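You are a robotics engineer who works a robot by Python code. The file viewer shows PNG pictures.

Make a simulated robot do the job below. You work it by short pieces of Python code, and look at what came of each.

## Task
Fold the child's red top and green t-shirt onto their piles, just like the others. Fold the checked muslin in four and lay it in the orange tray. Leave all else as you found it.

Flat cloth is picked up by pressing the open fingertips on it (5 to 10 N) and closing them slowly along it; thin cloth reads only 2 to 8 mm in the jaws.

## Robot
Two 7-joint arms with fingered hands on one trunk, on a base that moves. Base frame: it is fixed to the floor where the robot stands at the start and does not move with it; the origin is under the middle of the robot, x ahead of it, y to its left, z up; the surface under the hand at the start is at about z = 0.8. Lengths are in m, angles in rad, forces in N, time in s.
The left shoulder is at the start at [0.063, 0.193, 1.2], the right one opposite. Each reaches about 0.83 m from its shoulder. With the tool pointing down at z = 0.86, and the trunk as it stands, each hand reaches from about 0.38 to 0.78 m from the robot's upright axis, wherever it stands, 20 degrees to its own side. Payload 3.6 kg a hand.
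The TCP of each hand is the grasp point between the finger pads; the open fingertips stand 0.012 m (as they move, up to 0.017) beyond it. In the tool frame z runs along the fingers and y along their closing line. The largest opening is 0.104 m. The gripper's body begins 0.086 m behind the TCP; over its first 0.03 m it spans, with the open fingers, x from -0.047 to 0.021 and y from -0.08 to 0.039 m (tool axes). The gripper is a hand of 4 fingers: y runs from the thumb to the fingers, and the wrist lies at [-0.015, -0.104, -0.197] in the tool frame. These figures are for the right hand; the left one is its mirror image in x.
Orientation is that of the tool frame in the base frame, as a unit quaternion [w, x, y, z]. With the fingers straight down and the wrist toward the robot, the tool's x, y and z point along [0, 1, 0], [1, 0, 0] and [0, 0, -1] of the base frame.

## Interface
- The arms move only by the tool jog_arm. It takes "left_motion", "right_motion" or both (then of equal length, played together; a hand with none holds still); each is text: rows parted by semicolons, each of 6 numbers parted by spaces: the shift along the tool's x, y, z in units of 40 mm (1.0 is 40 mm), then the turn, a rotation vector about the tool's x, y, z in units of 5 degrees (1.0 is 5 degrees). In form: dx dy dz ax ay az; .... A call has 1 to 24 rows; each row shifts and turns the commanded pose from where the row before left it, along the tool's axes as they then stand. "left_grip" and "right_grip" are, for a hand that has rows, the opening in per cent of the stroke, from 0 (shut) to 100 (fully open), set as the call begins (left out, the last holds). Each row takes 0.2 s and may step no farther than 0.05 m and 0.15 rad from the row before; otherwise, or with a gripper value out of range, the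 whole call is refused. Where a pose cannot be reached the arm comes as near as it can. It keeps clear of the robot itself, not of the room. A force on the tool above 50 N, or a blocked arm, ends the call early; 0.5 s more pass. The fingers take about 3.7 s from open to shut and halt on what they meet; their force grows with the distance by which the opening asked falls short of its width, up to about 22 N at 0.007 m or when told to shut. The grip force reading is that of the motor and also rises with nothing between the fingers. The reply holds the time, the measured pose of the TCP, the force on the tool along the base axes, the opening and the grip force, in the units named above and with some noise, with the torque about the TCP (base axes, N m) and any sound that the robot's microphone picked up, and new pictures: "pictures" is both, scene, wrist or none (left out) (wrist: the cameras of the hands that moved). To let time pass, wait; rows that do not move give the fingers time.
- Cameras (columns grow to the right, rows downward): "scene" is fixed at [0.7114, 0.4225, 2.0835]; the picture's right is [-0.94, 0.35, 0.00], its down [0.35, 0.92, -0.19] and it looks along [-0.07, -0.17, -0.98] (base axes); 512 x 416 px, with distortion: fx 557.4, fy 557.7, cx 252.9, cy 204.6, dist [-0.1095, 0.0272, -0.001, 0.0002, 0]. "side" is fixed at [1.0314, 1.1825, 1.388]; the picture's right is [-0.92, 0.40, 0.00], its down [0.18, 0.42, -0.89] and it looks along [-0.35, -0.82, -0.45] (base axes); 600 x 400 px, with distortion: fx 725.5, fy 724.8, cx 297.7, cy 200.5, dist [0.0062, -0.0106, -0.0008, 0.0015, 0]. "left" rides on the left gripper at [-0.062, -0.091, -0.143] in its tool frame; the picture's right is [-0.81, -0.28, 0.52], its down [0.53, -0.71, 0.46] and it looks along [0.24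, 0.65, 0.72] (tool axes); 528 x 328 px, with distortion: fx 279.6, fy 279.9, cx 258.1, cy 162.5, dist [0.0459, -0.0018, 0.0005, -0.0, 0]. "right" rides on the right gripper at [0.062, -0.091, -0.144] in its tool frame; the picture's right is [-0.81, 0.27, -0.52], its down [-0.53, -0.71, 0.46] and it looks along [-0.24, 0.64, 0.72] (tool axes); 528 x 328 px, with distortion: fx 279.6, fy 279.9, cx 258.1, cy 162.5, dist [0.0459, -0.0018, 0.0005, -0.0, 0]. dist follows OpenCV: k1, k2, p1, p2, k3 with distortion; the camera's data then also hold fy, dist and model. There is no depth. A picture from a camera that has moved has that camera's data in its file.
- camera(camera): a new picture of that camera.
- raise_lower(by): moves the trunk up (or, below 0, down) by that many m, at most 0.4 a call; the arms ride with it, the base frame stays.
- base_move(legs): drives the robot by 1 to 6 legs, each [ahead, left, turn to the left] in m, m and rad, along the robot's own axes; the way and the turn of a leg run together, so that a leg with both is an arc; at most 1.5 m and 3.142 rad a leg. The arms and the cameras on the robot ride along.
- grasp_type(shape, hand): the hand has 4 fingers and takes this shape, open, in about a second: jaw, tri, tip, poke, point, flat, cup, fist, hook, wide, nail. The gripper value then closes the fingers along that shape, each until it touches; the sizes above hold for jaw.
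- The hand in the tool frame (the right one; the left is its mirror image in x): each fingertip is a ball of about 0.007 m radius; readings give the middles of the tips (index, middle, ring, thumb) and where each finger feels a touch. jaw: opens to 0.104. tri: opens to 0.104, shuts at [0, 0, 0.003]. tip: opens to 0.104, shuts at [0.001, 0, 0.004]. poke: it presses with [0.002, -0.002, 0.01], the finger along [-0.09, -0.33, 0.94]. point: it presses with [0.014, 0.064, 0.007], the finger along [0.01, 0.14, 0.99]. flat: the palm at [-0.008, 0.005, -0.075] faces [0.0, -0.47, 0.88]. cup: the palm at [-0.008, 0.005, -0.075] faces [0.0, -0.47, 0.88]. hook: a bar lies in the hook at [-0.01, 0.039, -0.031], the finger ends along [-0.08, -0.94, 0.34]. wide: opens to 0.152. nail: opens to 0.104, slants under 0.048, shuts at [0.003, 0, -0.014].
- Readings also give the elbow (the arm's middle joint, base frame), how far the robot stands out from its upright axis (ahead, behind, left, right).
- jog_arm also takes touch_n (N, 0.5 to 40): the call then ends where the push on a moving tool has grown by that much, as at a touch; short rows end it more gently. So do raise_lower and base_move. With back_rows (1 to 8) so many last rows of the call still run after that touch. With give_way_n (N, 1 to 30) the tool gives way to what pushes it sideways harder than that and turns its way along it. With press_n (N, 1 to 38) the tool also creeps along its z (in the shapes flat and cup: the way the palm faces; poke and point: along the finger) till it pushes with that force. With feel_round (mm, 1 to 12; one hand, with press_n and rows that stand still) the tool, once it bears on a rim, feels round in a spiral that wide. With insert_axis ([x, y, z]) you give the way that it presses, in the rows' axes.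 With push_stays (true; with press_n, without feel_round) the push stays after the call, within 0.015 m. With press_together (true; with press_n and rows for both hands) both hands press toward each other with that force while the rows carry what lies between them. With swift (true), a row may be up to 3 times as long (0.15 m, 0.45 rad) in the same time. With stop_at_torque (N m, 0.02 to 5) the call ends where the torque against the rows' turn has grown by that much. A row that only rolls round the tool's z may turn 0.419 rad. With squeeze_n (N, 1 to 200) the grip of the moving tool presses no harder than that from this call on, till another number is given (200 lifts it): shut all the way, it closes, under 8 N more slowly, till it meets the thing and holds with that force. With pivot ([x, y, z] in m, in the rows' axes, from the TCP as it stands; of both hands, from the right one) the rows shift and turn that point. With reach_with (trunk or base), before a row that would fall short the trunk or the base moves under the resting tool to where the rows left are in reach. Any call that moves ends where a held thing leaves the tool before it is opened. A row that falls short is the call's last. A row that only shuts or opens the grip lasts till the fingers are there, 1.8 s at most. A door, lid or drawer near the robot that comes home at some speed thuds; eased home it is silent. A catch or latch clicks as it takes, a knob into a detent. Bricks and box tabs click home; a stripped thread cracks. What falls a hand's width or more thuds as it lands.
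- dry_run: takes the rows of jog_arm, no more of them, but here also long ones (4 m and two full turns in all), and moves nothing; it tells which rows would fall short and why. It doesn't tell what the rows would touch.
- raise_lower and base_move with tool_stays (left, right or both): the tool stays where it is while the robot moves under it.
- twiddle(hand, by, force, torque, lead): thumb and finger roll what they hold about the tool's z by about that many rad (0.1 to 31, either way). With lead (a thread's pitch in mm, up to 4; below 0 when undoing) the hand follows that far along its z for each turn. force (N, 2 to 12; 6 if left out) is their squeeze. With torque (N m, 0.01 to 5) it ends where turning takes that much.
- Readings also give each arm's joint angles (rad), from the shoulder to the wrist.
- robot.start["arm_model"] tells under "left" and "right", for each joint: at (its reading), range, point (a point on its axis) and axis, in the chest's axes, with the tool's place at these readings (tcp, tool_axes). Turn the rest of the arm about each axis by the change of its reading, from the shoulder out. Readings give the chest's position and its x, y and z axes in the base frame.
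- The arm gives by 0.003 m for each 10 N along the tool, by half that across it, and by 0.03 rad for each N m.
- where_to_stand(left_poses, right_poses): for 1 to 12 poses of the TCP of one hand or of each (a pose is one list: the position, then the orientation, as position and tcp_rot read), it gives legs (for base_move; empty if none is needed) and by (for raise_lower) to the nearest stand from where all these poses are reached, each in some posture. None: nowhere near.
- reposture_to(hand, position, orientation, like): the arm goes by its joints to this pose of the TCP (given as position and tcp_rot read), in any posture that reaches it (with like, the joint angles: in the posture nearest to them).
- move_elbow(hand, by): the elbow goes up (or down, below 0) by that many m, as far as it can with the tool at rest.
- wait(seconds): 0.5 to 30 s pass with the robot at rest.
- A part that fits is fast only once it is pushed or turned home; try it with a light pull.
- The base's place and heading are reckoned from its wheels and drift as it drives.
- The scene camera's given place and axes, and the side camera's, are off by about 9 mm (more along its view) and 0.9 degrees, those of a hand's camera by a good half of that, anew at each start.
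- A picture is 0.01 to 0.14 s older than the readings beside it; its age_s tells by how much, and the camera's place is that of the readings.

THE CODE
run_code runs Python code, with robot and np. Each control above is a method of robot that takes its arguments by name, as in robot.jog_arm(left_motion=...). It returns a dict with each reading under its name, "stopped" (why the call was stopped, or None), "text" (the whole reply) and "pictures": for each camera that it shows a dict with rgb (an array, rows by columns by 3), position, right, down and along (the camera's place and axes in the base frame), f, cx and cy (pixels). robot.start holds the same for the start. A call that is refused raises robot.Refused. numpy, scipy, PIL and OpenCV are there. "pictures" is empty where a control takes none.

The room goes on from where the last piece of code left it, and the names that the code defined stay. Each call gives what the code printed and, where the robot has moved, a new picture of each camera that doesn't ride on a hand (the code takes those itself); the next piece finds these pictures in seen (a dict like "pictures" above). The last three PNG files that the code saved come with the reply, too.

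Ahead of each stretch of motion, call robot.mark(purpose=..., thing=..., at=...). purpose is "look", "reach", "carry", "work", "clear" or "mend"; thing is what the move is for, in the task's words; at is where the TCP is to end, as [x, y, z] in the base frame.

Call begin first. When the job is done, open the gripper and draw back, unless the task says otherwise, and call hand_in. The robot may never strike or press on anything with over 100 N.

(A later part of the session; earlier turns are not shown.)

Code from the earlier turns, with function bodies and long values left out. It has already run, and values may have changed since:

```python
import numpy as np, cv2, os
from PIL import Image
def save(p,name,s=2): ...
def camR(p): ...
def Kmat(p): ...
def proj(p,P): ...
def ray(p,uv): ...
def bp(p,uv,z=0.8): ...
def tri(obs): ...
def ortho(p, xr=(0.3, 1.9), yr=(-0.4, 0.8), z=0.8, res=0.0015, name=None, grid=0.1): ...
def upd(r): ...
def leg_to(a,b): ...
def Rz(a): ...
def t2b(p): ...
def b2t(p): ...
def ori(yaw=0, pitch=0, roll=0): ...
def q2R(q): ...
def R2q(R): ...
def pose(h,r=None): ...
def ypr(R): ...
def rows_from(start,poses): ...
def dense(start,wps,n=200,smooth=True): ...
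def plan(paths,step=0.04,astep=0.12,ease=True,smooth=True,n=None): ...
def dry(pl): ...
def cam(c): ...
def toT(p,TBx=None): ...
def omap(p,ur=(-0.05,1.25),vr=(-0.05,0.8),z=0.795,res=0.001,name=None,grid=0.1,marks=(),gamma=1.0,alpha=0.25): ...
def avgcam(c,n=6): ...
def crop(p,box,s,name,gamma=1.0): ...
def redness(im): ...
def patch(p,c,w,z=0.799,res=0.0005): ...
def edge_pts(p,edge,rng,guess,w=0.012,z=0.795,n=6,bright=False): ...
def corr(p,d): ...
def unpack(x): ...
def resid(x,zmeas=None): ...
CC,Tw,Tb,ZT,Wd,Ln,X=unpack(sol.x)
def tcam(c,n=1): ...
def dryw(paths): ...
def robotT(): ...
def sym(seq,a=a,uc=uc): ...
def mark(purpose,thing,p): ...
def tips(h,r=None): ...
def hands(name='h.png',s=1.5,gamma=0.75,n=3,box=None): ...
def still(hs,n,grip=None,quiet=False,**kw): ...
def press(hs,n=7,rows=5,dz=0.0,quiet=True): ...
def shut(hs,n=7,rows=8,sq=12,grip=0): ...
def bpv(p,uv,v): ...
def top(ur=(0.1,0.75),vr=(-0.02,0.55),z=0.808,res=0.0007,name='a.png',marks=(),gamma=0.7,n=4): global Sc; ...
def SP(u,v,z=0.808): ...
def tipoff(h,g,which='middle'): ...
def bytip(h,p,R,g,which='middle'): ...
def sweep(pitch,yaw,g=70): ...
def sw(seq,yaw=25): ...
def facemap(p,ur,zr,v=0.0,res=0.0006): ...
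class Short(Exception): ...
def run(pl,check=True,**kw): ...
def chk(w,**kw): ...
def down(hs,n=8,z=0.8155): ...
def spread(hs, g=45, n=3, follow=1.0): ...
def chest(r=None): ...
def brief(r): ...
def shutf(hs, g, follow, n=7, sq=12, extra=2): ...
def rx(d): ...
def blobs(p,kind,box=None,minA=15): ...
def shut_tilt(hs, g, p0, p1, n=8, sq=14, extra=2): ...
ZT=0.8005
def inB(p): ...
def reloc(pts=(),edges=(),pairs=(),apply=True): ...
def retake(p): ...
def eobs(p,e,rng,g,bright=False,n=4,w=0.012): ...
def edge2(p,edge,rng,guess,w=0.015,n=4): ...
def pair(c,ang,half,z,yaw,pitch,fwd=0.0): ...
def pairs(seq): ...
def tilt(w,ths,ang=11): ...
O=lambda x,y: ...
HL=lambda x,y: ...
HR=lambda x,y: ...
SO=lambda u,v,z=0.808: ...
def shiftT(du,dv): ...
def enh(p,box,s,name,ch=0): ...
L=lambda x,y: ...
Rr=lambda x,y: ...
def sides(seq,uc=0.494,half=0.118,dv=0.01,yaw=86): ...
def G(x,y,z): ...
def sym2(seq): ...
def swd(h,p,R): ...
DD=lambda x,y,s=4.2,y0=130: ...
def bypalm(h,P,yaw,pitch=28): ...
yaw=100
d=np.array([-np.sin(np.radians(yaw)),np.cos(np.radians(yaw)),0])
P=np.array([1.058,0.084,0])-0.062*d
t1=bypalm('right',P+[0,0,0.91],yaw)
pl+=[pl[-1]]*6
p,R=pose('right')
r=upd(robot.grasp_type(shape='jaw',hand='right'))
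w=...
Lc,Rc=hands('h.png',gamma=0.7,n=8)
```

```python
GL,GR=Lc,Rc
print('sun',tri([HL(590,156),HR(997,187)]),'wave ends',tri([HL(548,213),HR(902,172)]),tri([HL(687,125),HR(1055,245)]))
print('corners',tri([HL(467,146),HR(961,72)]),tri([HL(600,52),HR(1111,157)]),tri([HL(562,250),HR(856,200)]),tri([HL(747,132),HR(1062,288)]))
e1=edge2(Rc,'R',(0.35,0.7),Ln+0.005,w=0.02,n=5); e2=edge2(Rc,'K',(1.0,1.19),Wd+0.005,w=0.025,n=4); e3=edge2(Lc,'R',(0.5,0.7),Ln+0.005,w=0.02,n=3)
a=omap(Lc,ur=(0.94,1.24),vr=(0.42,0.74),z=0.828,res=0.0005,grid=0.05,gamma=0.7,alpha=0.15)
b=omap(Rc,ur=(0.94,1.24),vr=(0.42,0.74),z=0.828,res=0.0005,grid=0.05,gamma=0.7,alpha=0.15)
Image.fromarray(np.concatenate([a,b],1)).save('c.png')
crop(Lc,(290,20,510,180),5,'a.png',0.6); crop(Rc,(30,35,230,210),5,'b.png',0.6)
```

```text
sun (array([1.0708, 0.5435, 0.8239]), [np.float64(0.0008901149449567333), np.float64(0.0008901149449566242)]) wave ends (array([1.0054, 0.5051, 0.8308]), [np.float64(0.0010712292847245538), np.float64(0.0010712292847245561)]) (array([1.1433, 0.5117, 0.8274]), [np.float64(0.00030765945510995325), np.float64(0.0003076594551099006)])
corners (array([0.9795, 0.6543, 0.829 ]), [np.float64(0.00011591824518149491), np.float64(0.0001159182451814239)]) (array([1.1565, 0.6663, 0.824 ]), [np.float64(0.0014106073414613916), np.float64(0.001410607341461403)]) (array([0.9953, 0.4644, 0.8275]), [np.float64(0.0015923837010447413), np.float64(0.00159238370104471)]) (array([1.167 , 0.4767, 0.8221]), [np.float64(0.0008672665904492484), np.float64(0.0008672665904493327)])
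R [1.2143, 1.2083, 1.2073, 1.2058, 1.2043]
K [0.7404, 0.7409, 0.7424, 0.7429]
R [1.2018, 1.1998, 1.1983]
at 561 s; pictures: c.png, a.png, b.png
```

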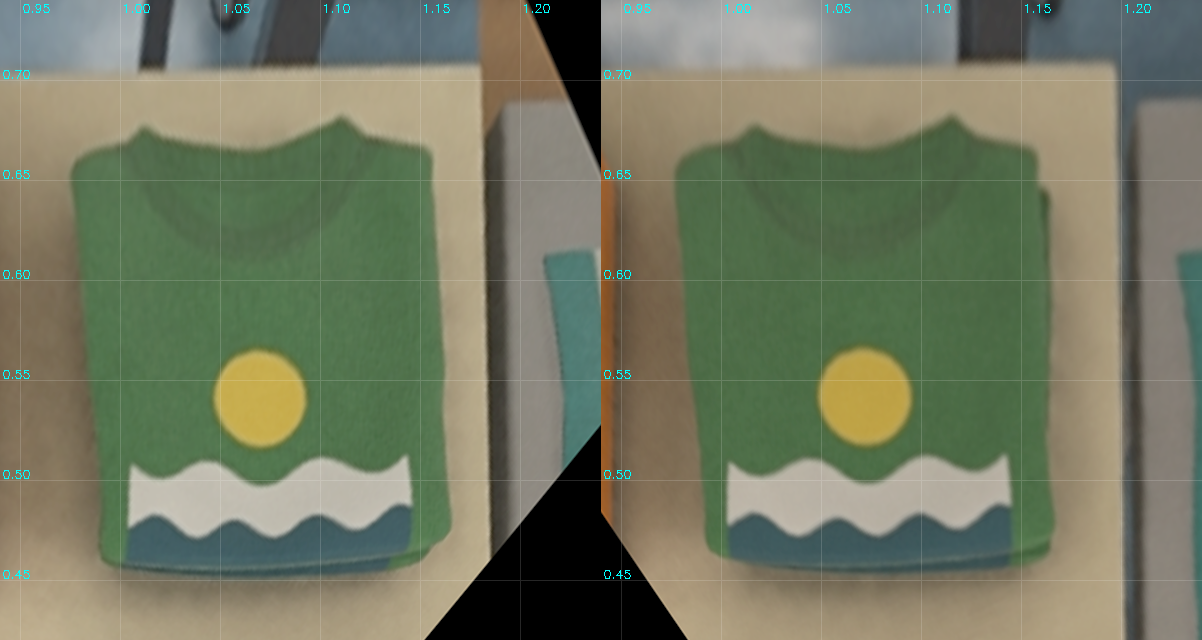

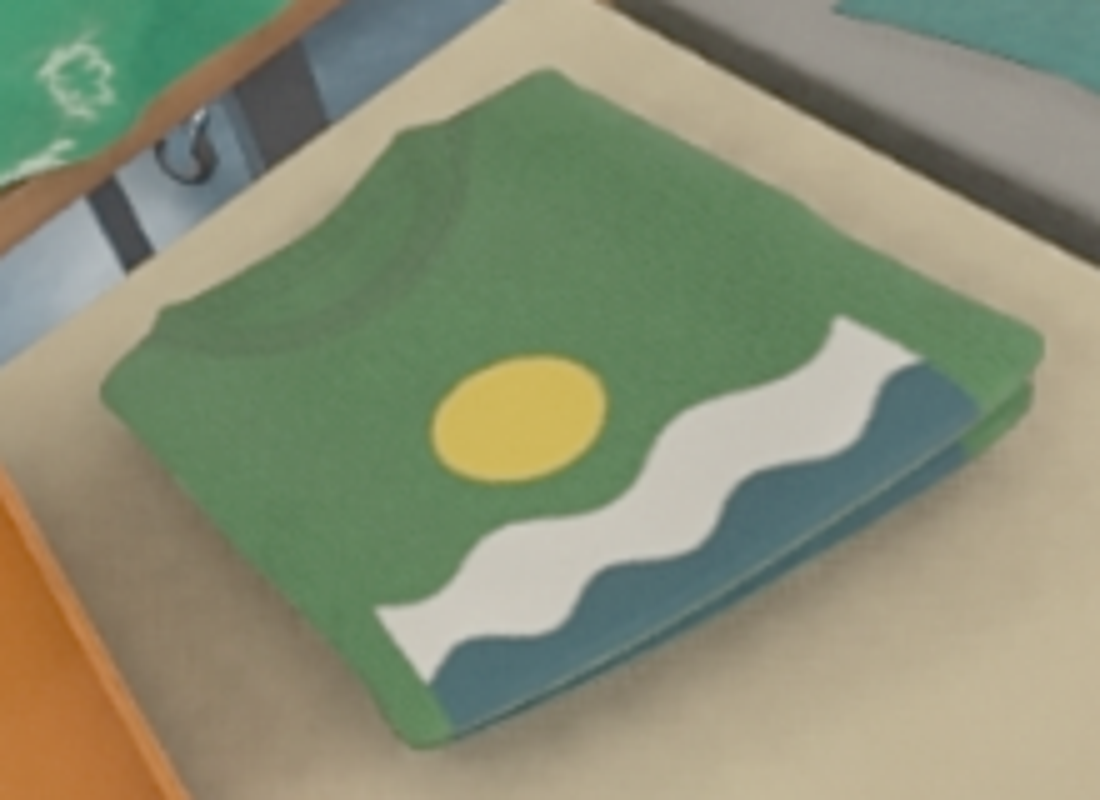

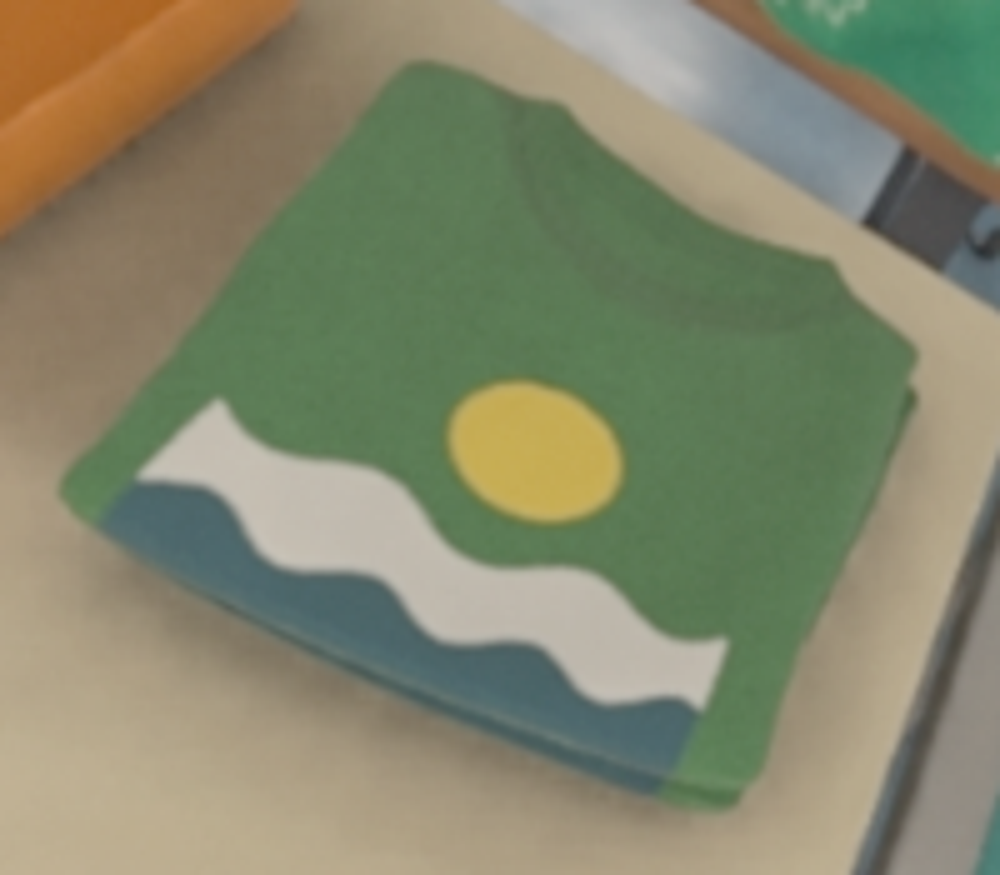

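```python
Sc=tcam('scene',16); Dc=tcam('side',16)
im=omap(Sc,ur=(0.03,0.33),vr=(0.43,0.72),z=0.83,res=0.0003,grid=0.05,gamma=0.55,alpha=0.1); enh({'rgb':im},(0,0,im.shape[1],im.shape[0]),1,'a.png')
crop(Dc,(270,200,420,320),8,'b.png',0.5)
crop(Dc,(80,280,260,400),6.5,'c.png',0.7)
print(Sc['position'],Dc['position'])
```

```text
[0.303  0.6397 2.0865] [0.7224 1.352  1.3956]
at 561 s; pictures: a.png, b.png, c.png
```

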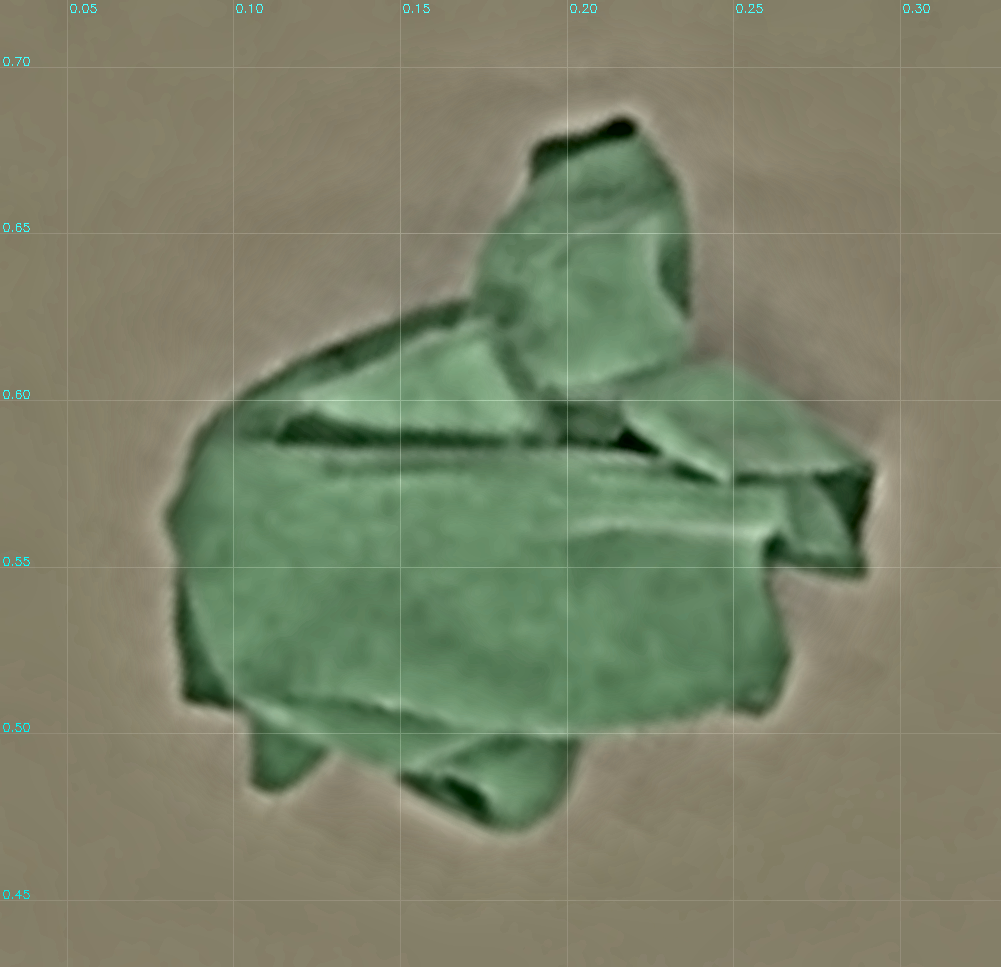

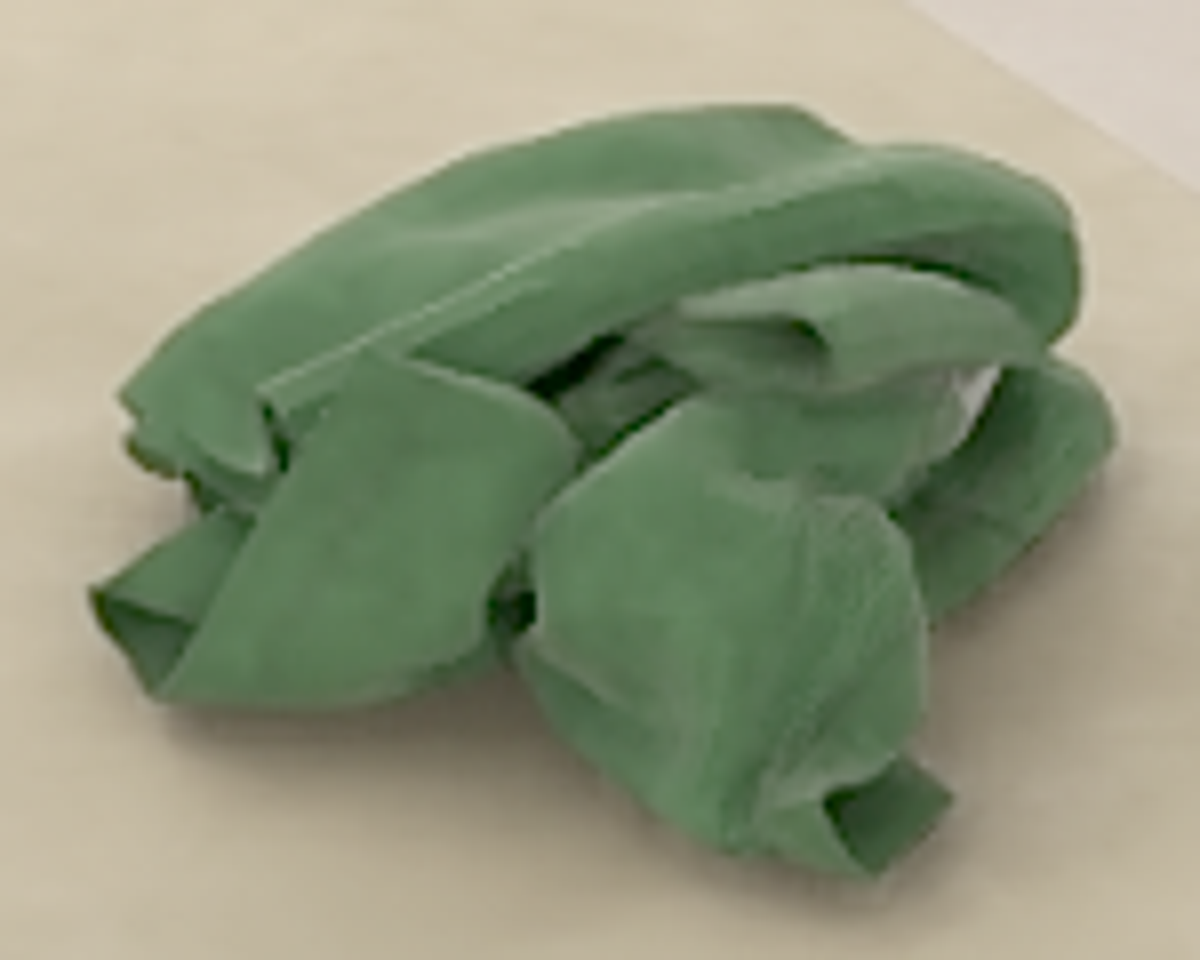

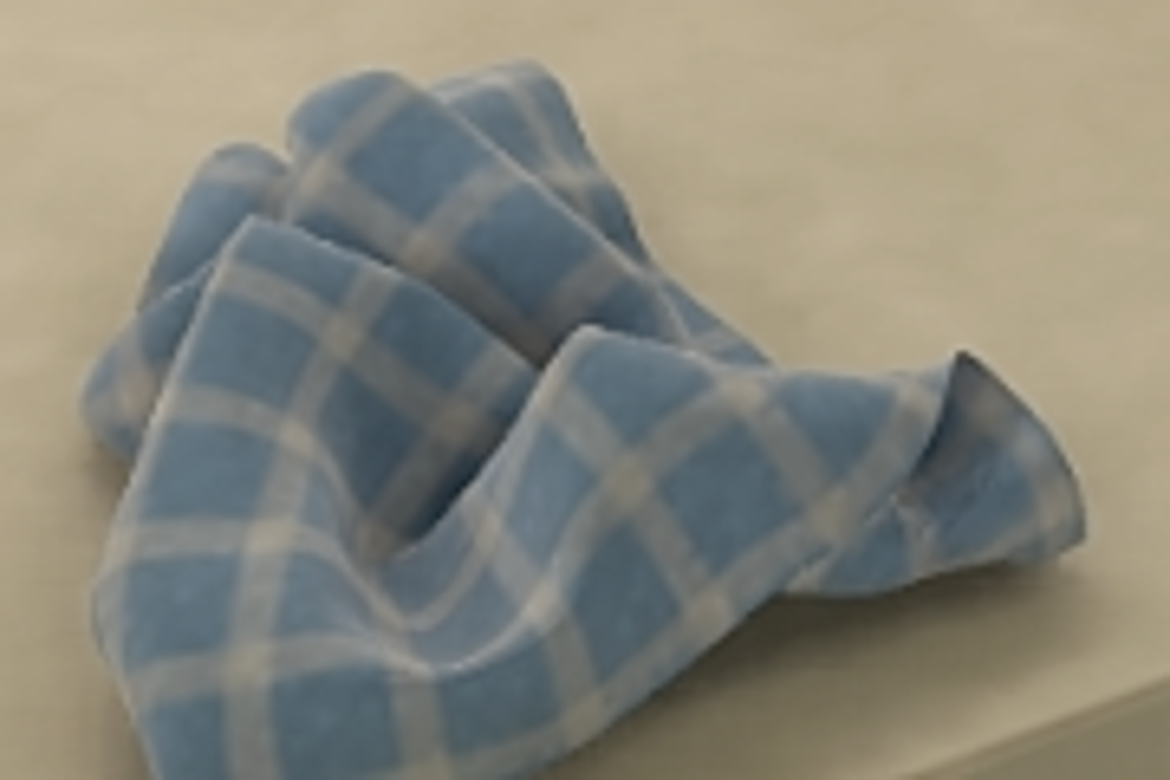

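```python
s=reloc(edges=e1[1:]+e2+e3)
pos,hd=robotT(); D=np.array([0.27,-0.185])-pos; h_=np.radians(hd)
ah=D@[-np.sin(h_),np.cos(h_)]; lf=D@[-np.cos(h_),-np.sin(h_)]; print(ah,lf,hd)
mark('reach','green t-shirt',(0.26,0.53,0.84))
r=upd(robot.base_move(legs=[[float(ah),float(lf),0.0]])); brief(r); print(robotT())
Lc,Rc=hands('h.png',gamma=0.55,n=8)
```

```text
res [ 0.4  0.5  0.5  0.5  0.2 -0.   0.  -0.2 -1.1 -1.  -0.8  0.1 -0.1  0.2]
robot (array([ 0.9923, -0.2817]), np.float64(2.871316249588361)) -> (array([ 0.9793, -0.2859]), np.float64(1.782638725984981))
0.12289059825237833 0.7057943957986736 1.782638725984981
t=567.2 stopped=None
  left: p=[0.1831 0.4412 1.0399] ypr=[-0.7  2.1  0.3] F=[ 0.2 -0.1  0.1] open=0.0462 grip=0.1
  right: p=[0.473  0.4531 1.0408] ypr=[-5.6  2.4 -0.2] F=[0.  0.6 0.2] open=0.0456 grip=0.1
  elbows [0.012 0.118 1.111] [0.571 0.105 1.093] trunk [-0.481, 0.055]
(array([ 0.27  , -0.1874]), np.float64(2.412892300628883))
at 567 s; pictures: scene, side, h.png
```

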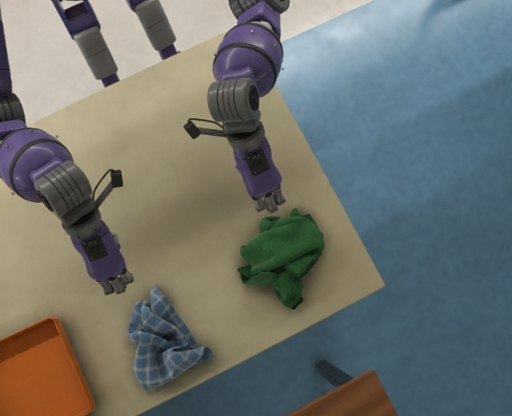

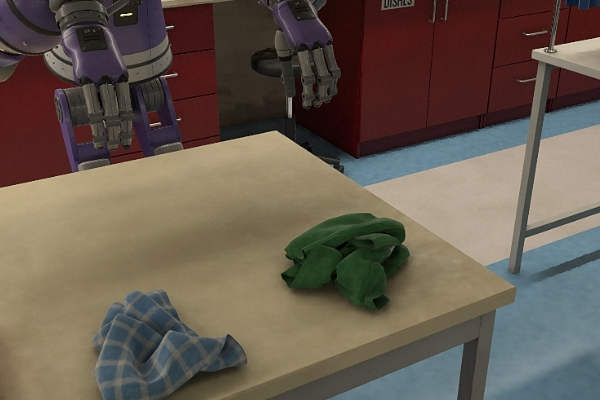

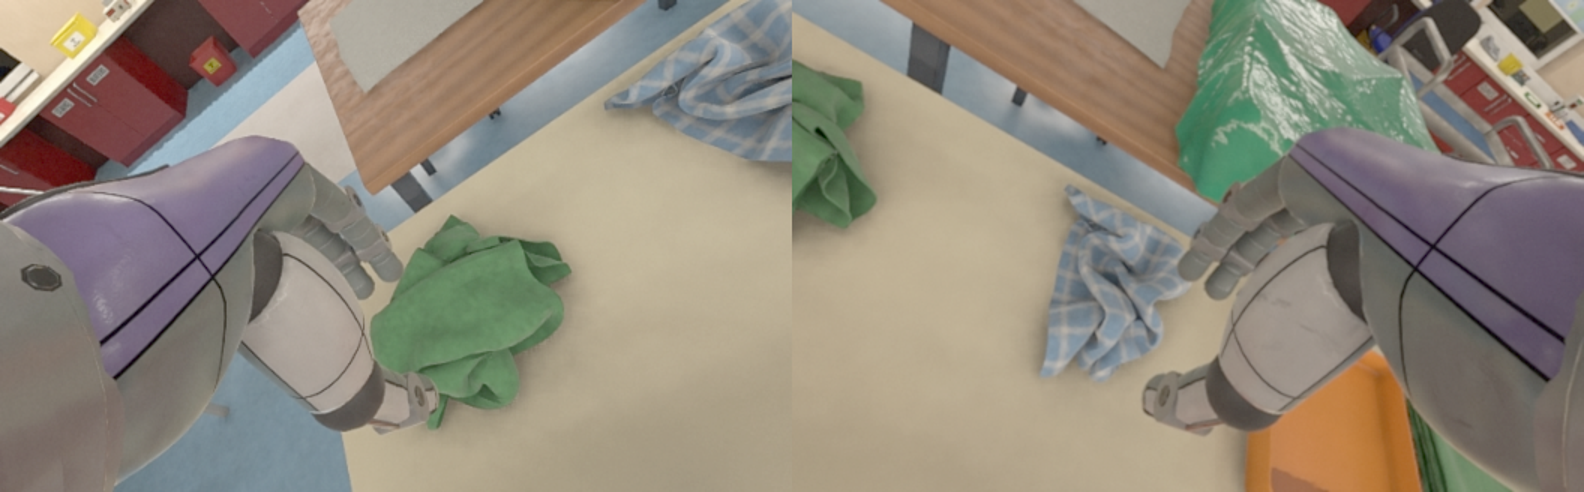

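```python
Sc=tcam('scene',6)
SO=lambda u,v,z=0.808:(Sc,proj(Sc,[u,v,z])[0])
e1=edge2(Lc,'K',(0.2,0.42),Wd,w=0.025,n=4); e2=edge2(Rc,'K',(0.22,0.58),Wd,w=0.025,n=5); e3=edge2(Lc,'L',(0.42,0.47),0,w=0.03,n=2)
prs=[(*HR(1043,380),*SO(0.479,0.493,ZT)),(*HR(1066,187),*SO(0.427,0.697,ZT)),(*HL(607,107),*SO(0.427,0.697,ZT))]
s=reloc(edges=e1+e2+e3,pairs=prs)
Lc=retake(Lc); Rc=retake(Rc)
w={'right':[((0.40,0.50,1.02),ori(35,6)),((0.345,0.535,1.0),ori(66,10))],'left':[((0.13,0.43,1.03),ori(-10,4)),((0.09,0.44,1.02),ori(-20,6))]}
print(chk(w))
```

```text
K [0.7329, 0.7339, 0.7339, 0.7344]
K [0.7344, 0.7339, 0.7344, 0.7344, 0.7344]
L [-0.03, -0.0105]
res [-0.1  0.1 -0.1 -0.1  0.4  0.  -0.  -0.2 -0.4 -5.2  0.7  2.1  0.2  1.8 -0.1 -0.1  0.1]
robot (array([ 0.27  , -0.1874]), np.float64(2.412892300628883)) -> (array([ 0.2781, -0.1856]), np.float64(2.003828349841811))
right hand would fall short: row 11, 12 (row 11: the arm is stretched; short by 0.014 m and 0.105 rad; the last pose is in reach with the trunk moved by -0.1 m; with reac
at 567 s; pictures: scene, side
```

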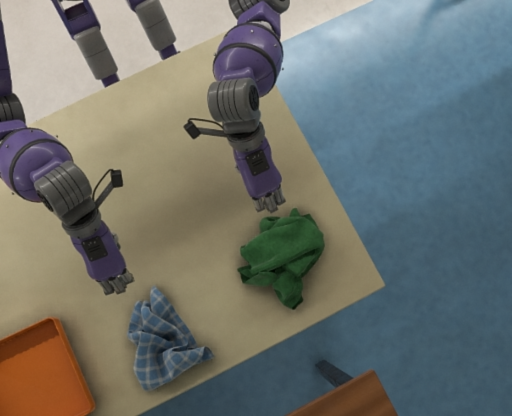

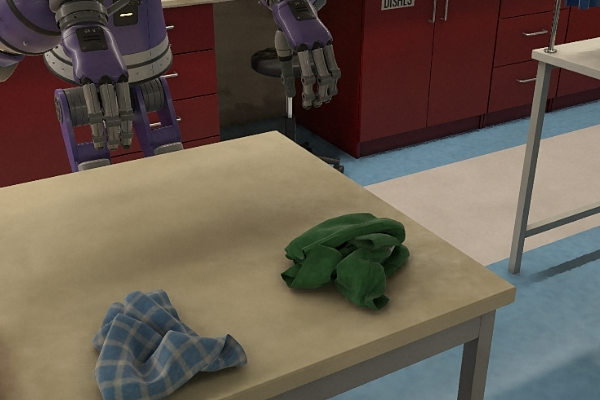

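```python
mark('reach','green t-shirt',(0.27,0.53,0.83))
r=upd(robot.raise_lower(by=-0.11)); brief(r); print(chest())
w={'right':[((0.42,0.50,0.925),ori(18,6)),((0.35,0.545,0.915),ori(40,12))],'left':[((0.13,0.44,0.925),ori(0,4)),((0.075,0.46,0.92),ori(-5,6))]}
print(chk(w),swd('right',*w['right'][-1])); run(plan(w,step=0.035))
Lc,Rc=hands('h.png',gamma=0.5,n=8)
enh(Rc,(0,40,280,300),4,'a.png'); enh(Lc,(250,40,528,300),4,'b.png')
```

```text
t=569.1 stopped=None
  left: p=[0.1949 0.4439 0.9314] ypr=[-1.2  2.   0.4] F=[ 0.3 -0.3  0. ] open=0.0462 grip=0.1
  right: p=[0.4849 0.4535 0.9326] ypr=[-6.   2.1 -0.3] F=[0.3 0.7 0.1] open=0.0456 grip=0.2
  elbows [0.058 0.134 0.952] [0.563 0.125 0.948] trunk [-0.371, 0.165]
(array([ 0.2744, -0.129 ,  1.1472]), np.float64(30.377830953468077), {'left': array([ 0.0814, -0.1176,  1.1371]), 'right': array([ 0.4664, -0.1059,  1.1371])})
every row is in reach 0.554
t=571.2 stopped=None
  left: p=[0.075  0.4594 0.9189] ypr=[-4.9  6.   0.1] F=[ 0.3 -0.4  0.1] open=0.0462 grip=0.1
  right: p=[0.3497 0.5453 0.9142] ypr=[39.9 12.1 -0.2] F=[ 0.2  0.7 -0.4] open=0.0456 grip=0.0 
  left joints allow a turn about the tool's z of: [1.571, -2.094] | right joints allow a turn about the tool's z of: [1.92, -0.524]
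  elbows [-0.034  0.106  0.95 ] [0.504 0.173 0.999] trunk [-0.371, 0.165]
at 571 s; pictures: scene, side, h.png, a.png, b.png
```

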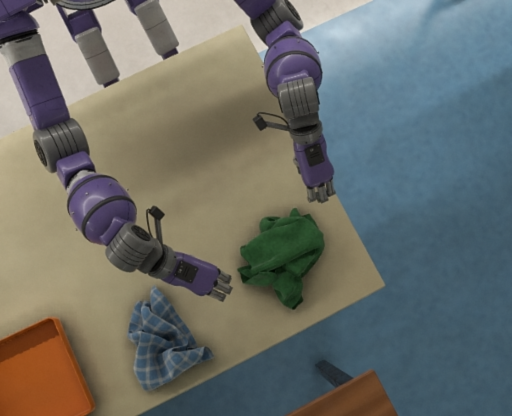

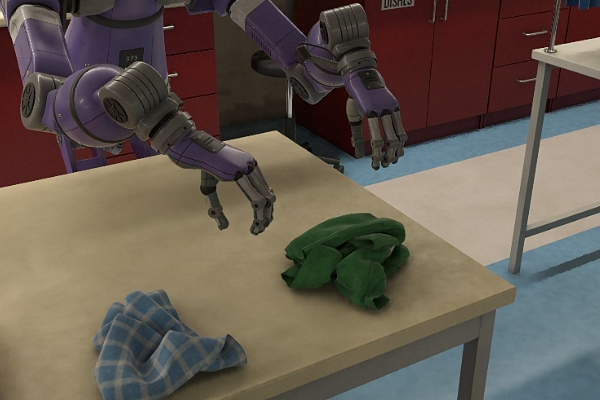

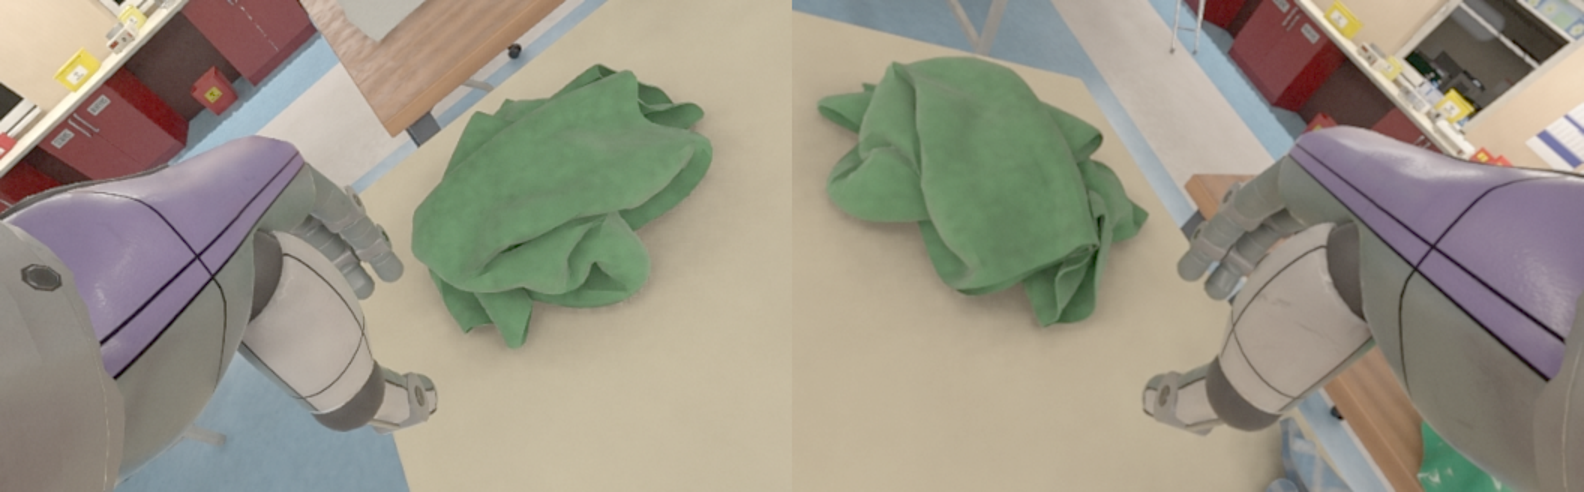

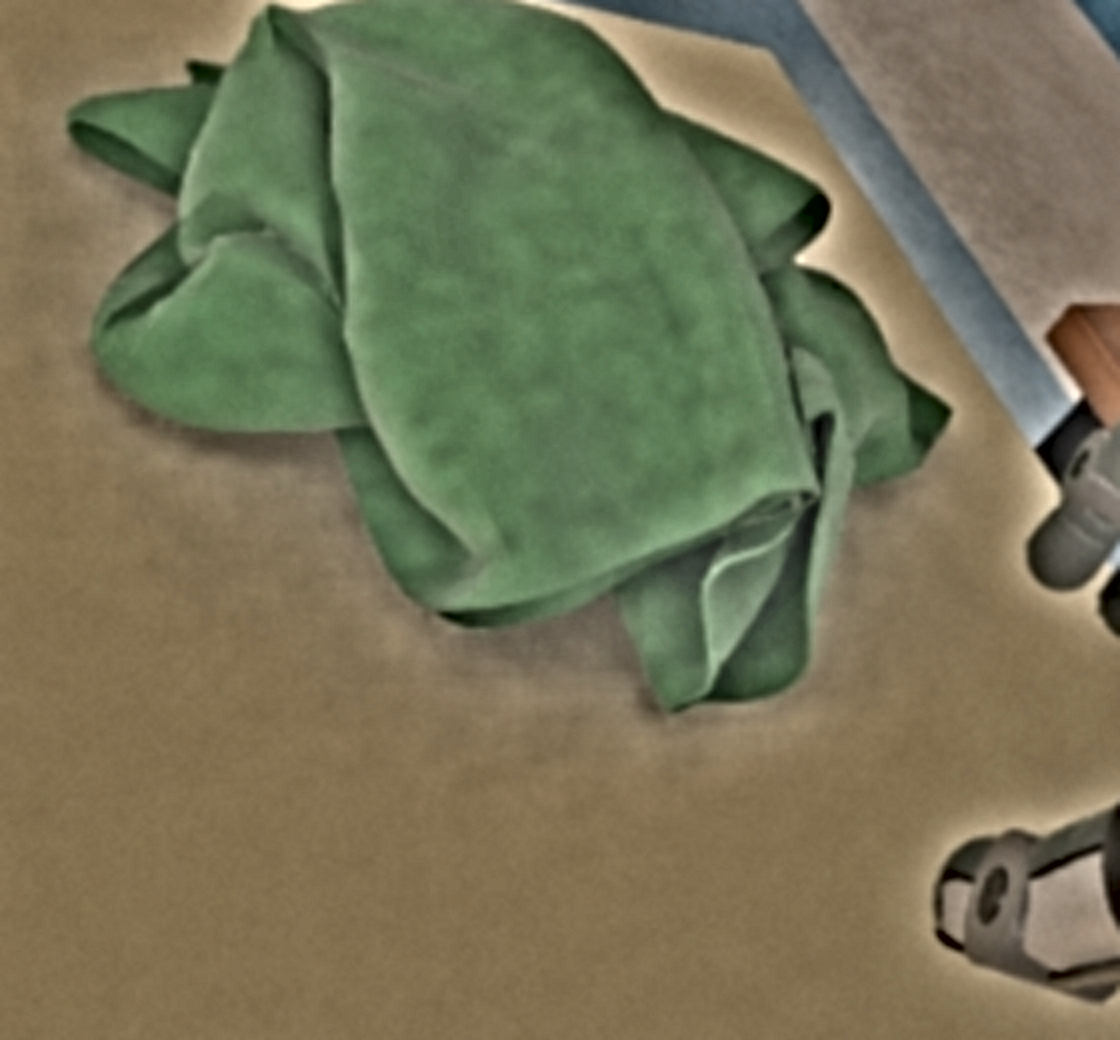

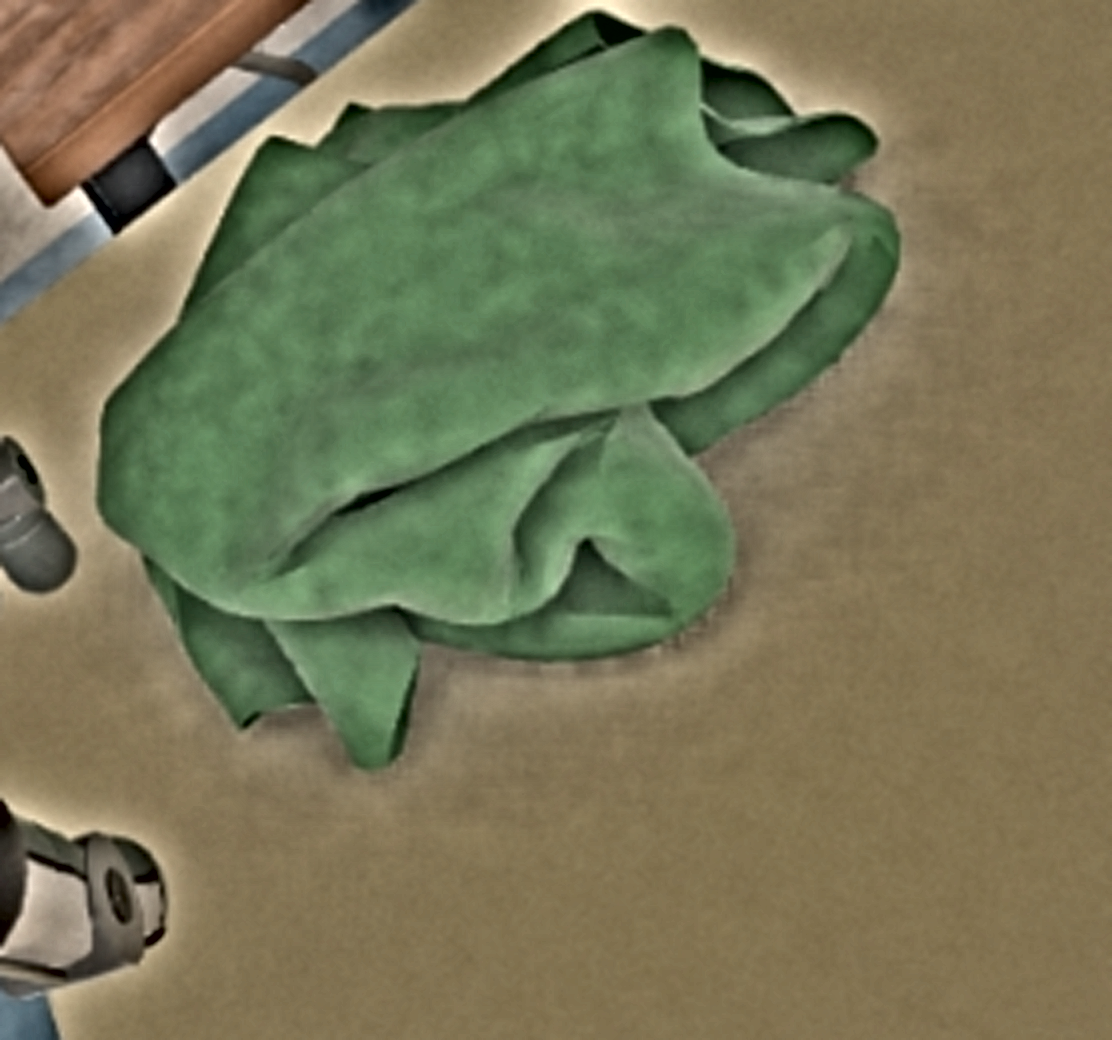

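```python
print(pose('left'),pose('right'))
```

```text
(array([0.075 , 0.4594, 0.9189]), Rotation.from_matrix(array([[-0.9964,  0.0843,  0.0071],
                            [ 0.0846,  0.991 ,  0.1041],
                            [ 0.0017,  0.1044, -0.9945]]))) (array([0.3497, 0.5453, 0.9142]), Rotation.from_matrix(array([[-0.7678, -0.627 , -0.1315],
                            [-0.6406,  0.7502,  0.1636],
                            [-0.0039,  0.2098, -0.9777]])))
at 571 s; pictures: none, as the robot has not moved
```

```python
top(ur=(-0.02,0.70),vr=(0.25,0.76),z=0.83,res=0.0007,name='a.png')
Lc,Rc=hands('h.png',s=1.7)
Sd=tcam('side',4); crop(Sd,(0,0,600,400),2,'s.png',0.8)
```

```text
at 571 s; pictures: a.png, h.png, s.png
```

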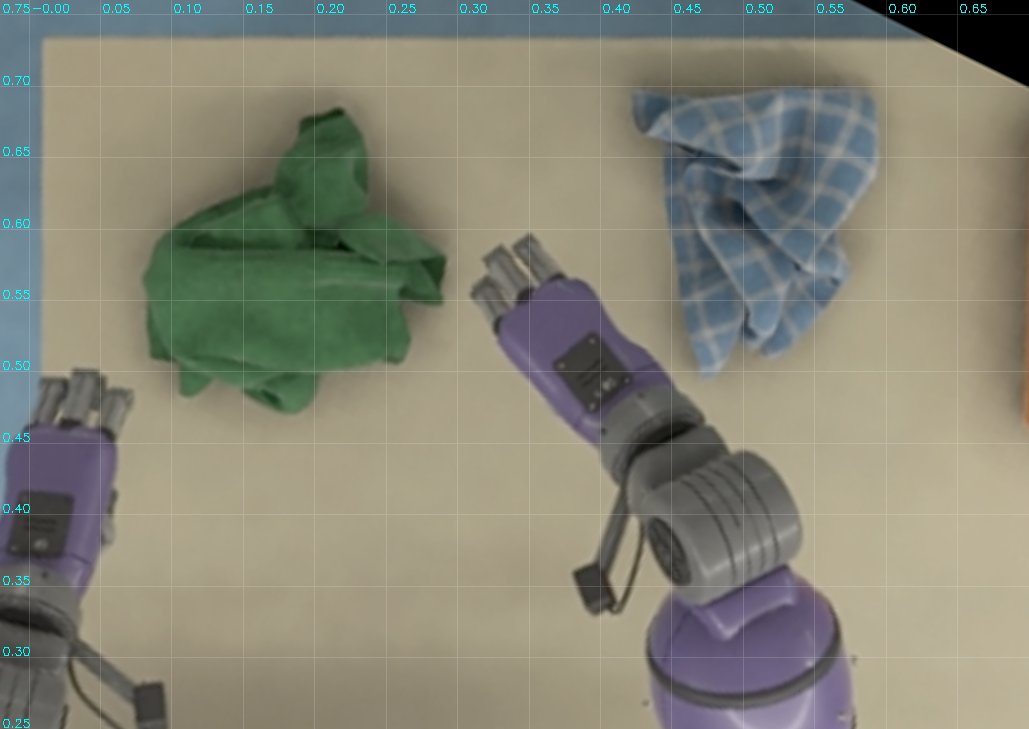

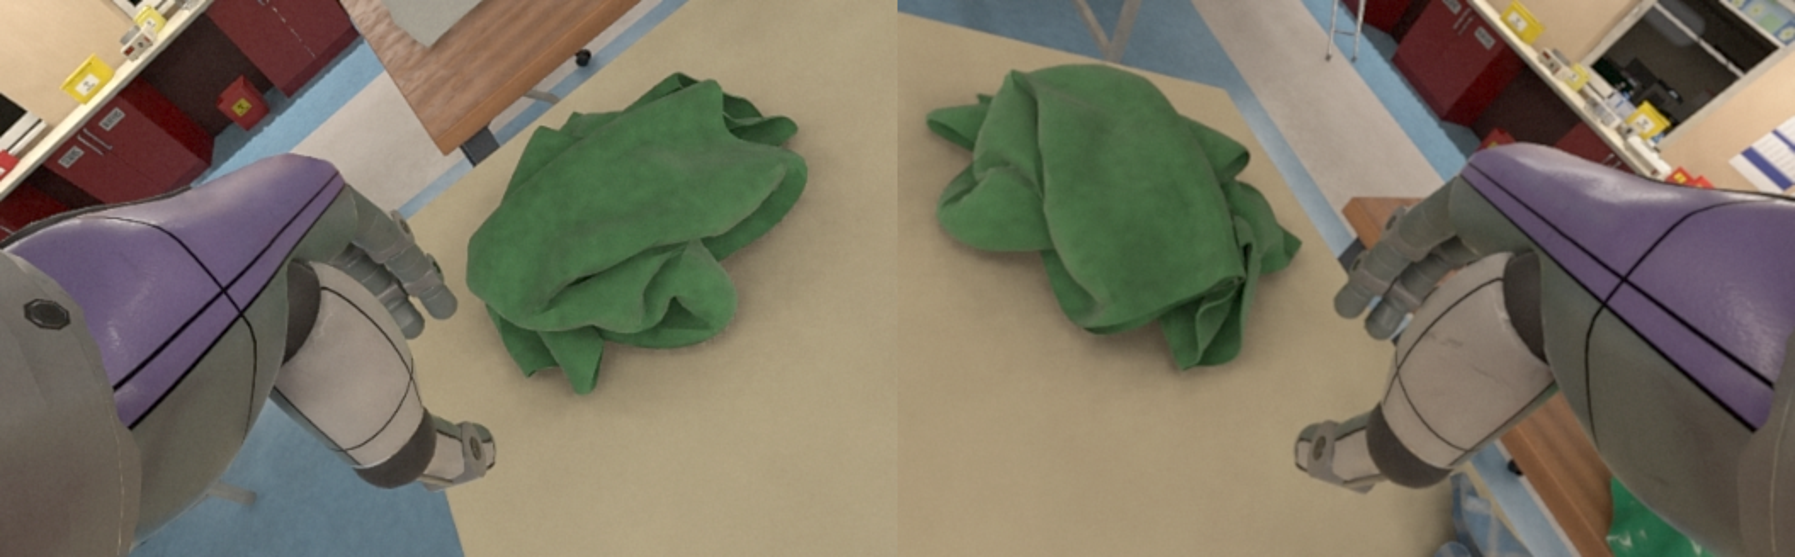

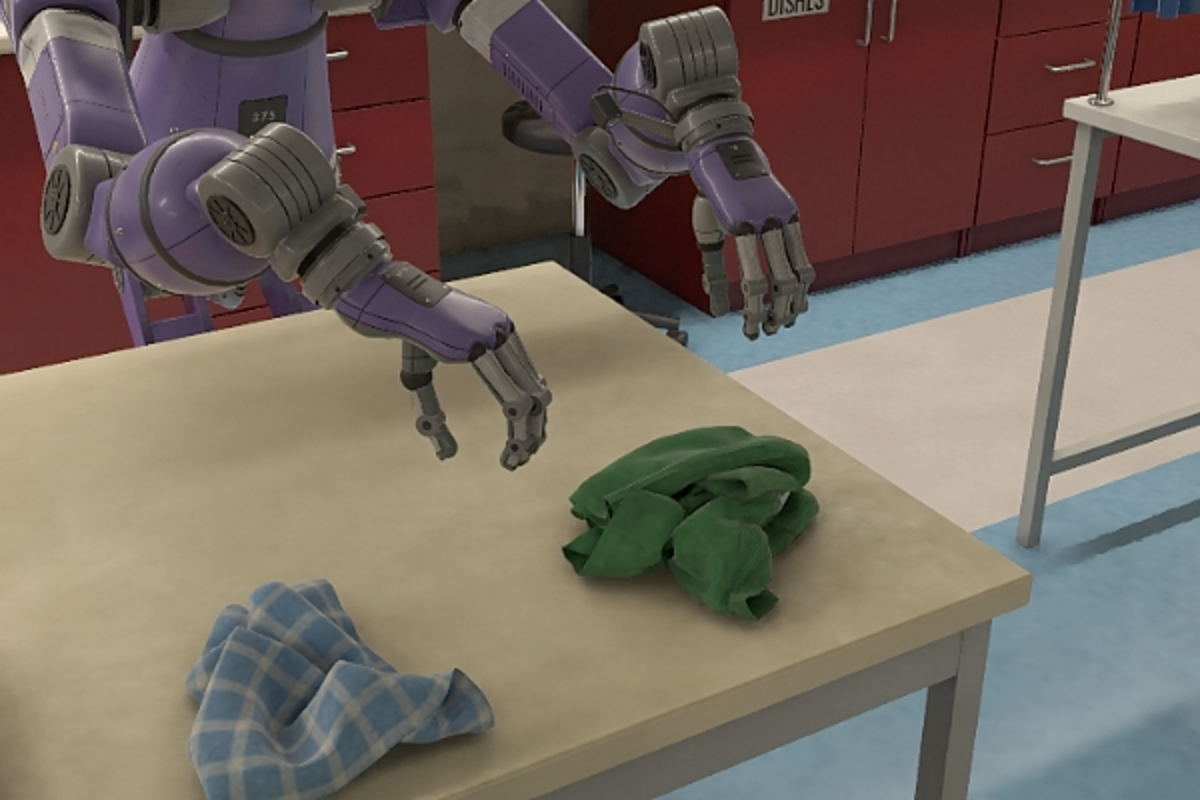

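```python
Lc,Rc=hands('h.png',s=1.5,n=8)
Sd=tcam('side',8)
enh(Rc,(0,25,260,235),5,'r.png'); enh(Lc,(260,25,500,245),5,'l.png'); enh(Sd,(265,200,425,320),8,'s.png')
```

```text
at 571 s; pictures: r.png, l.png, s.png
```

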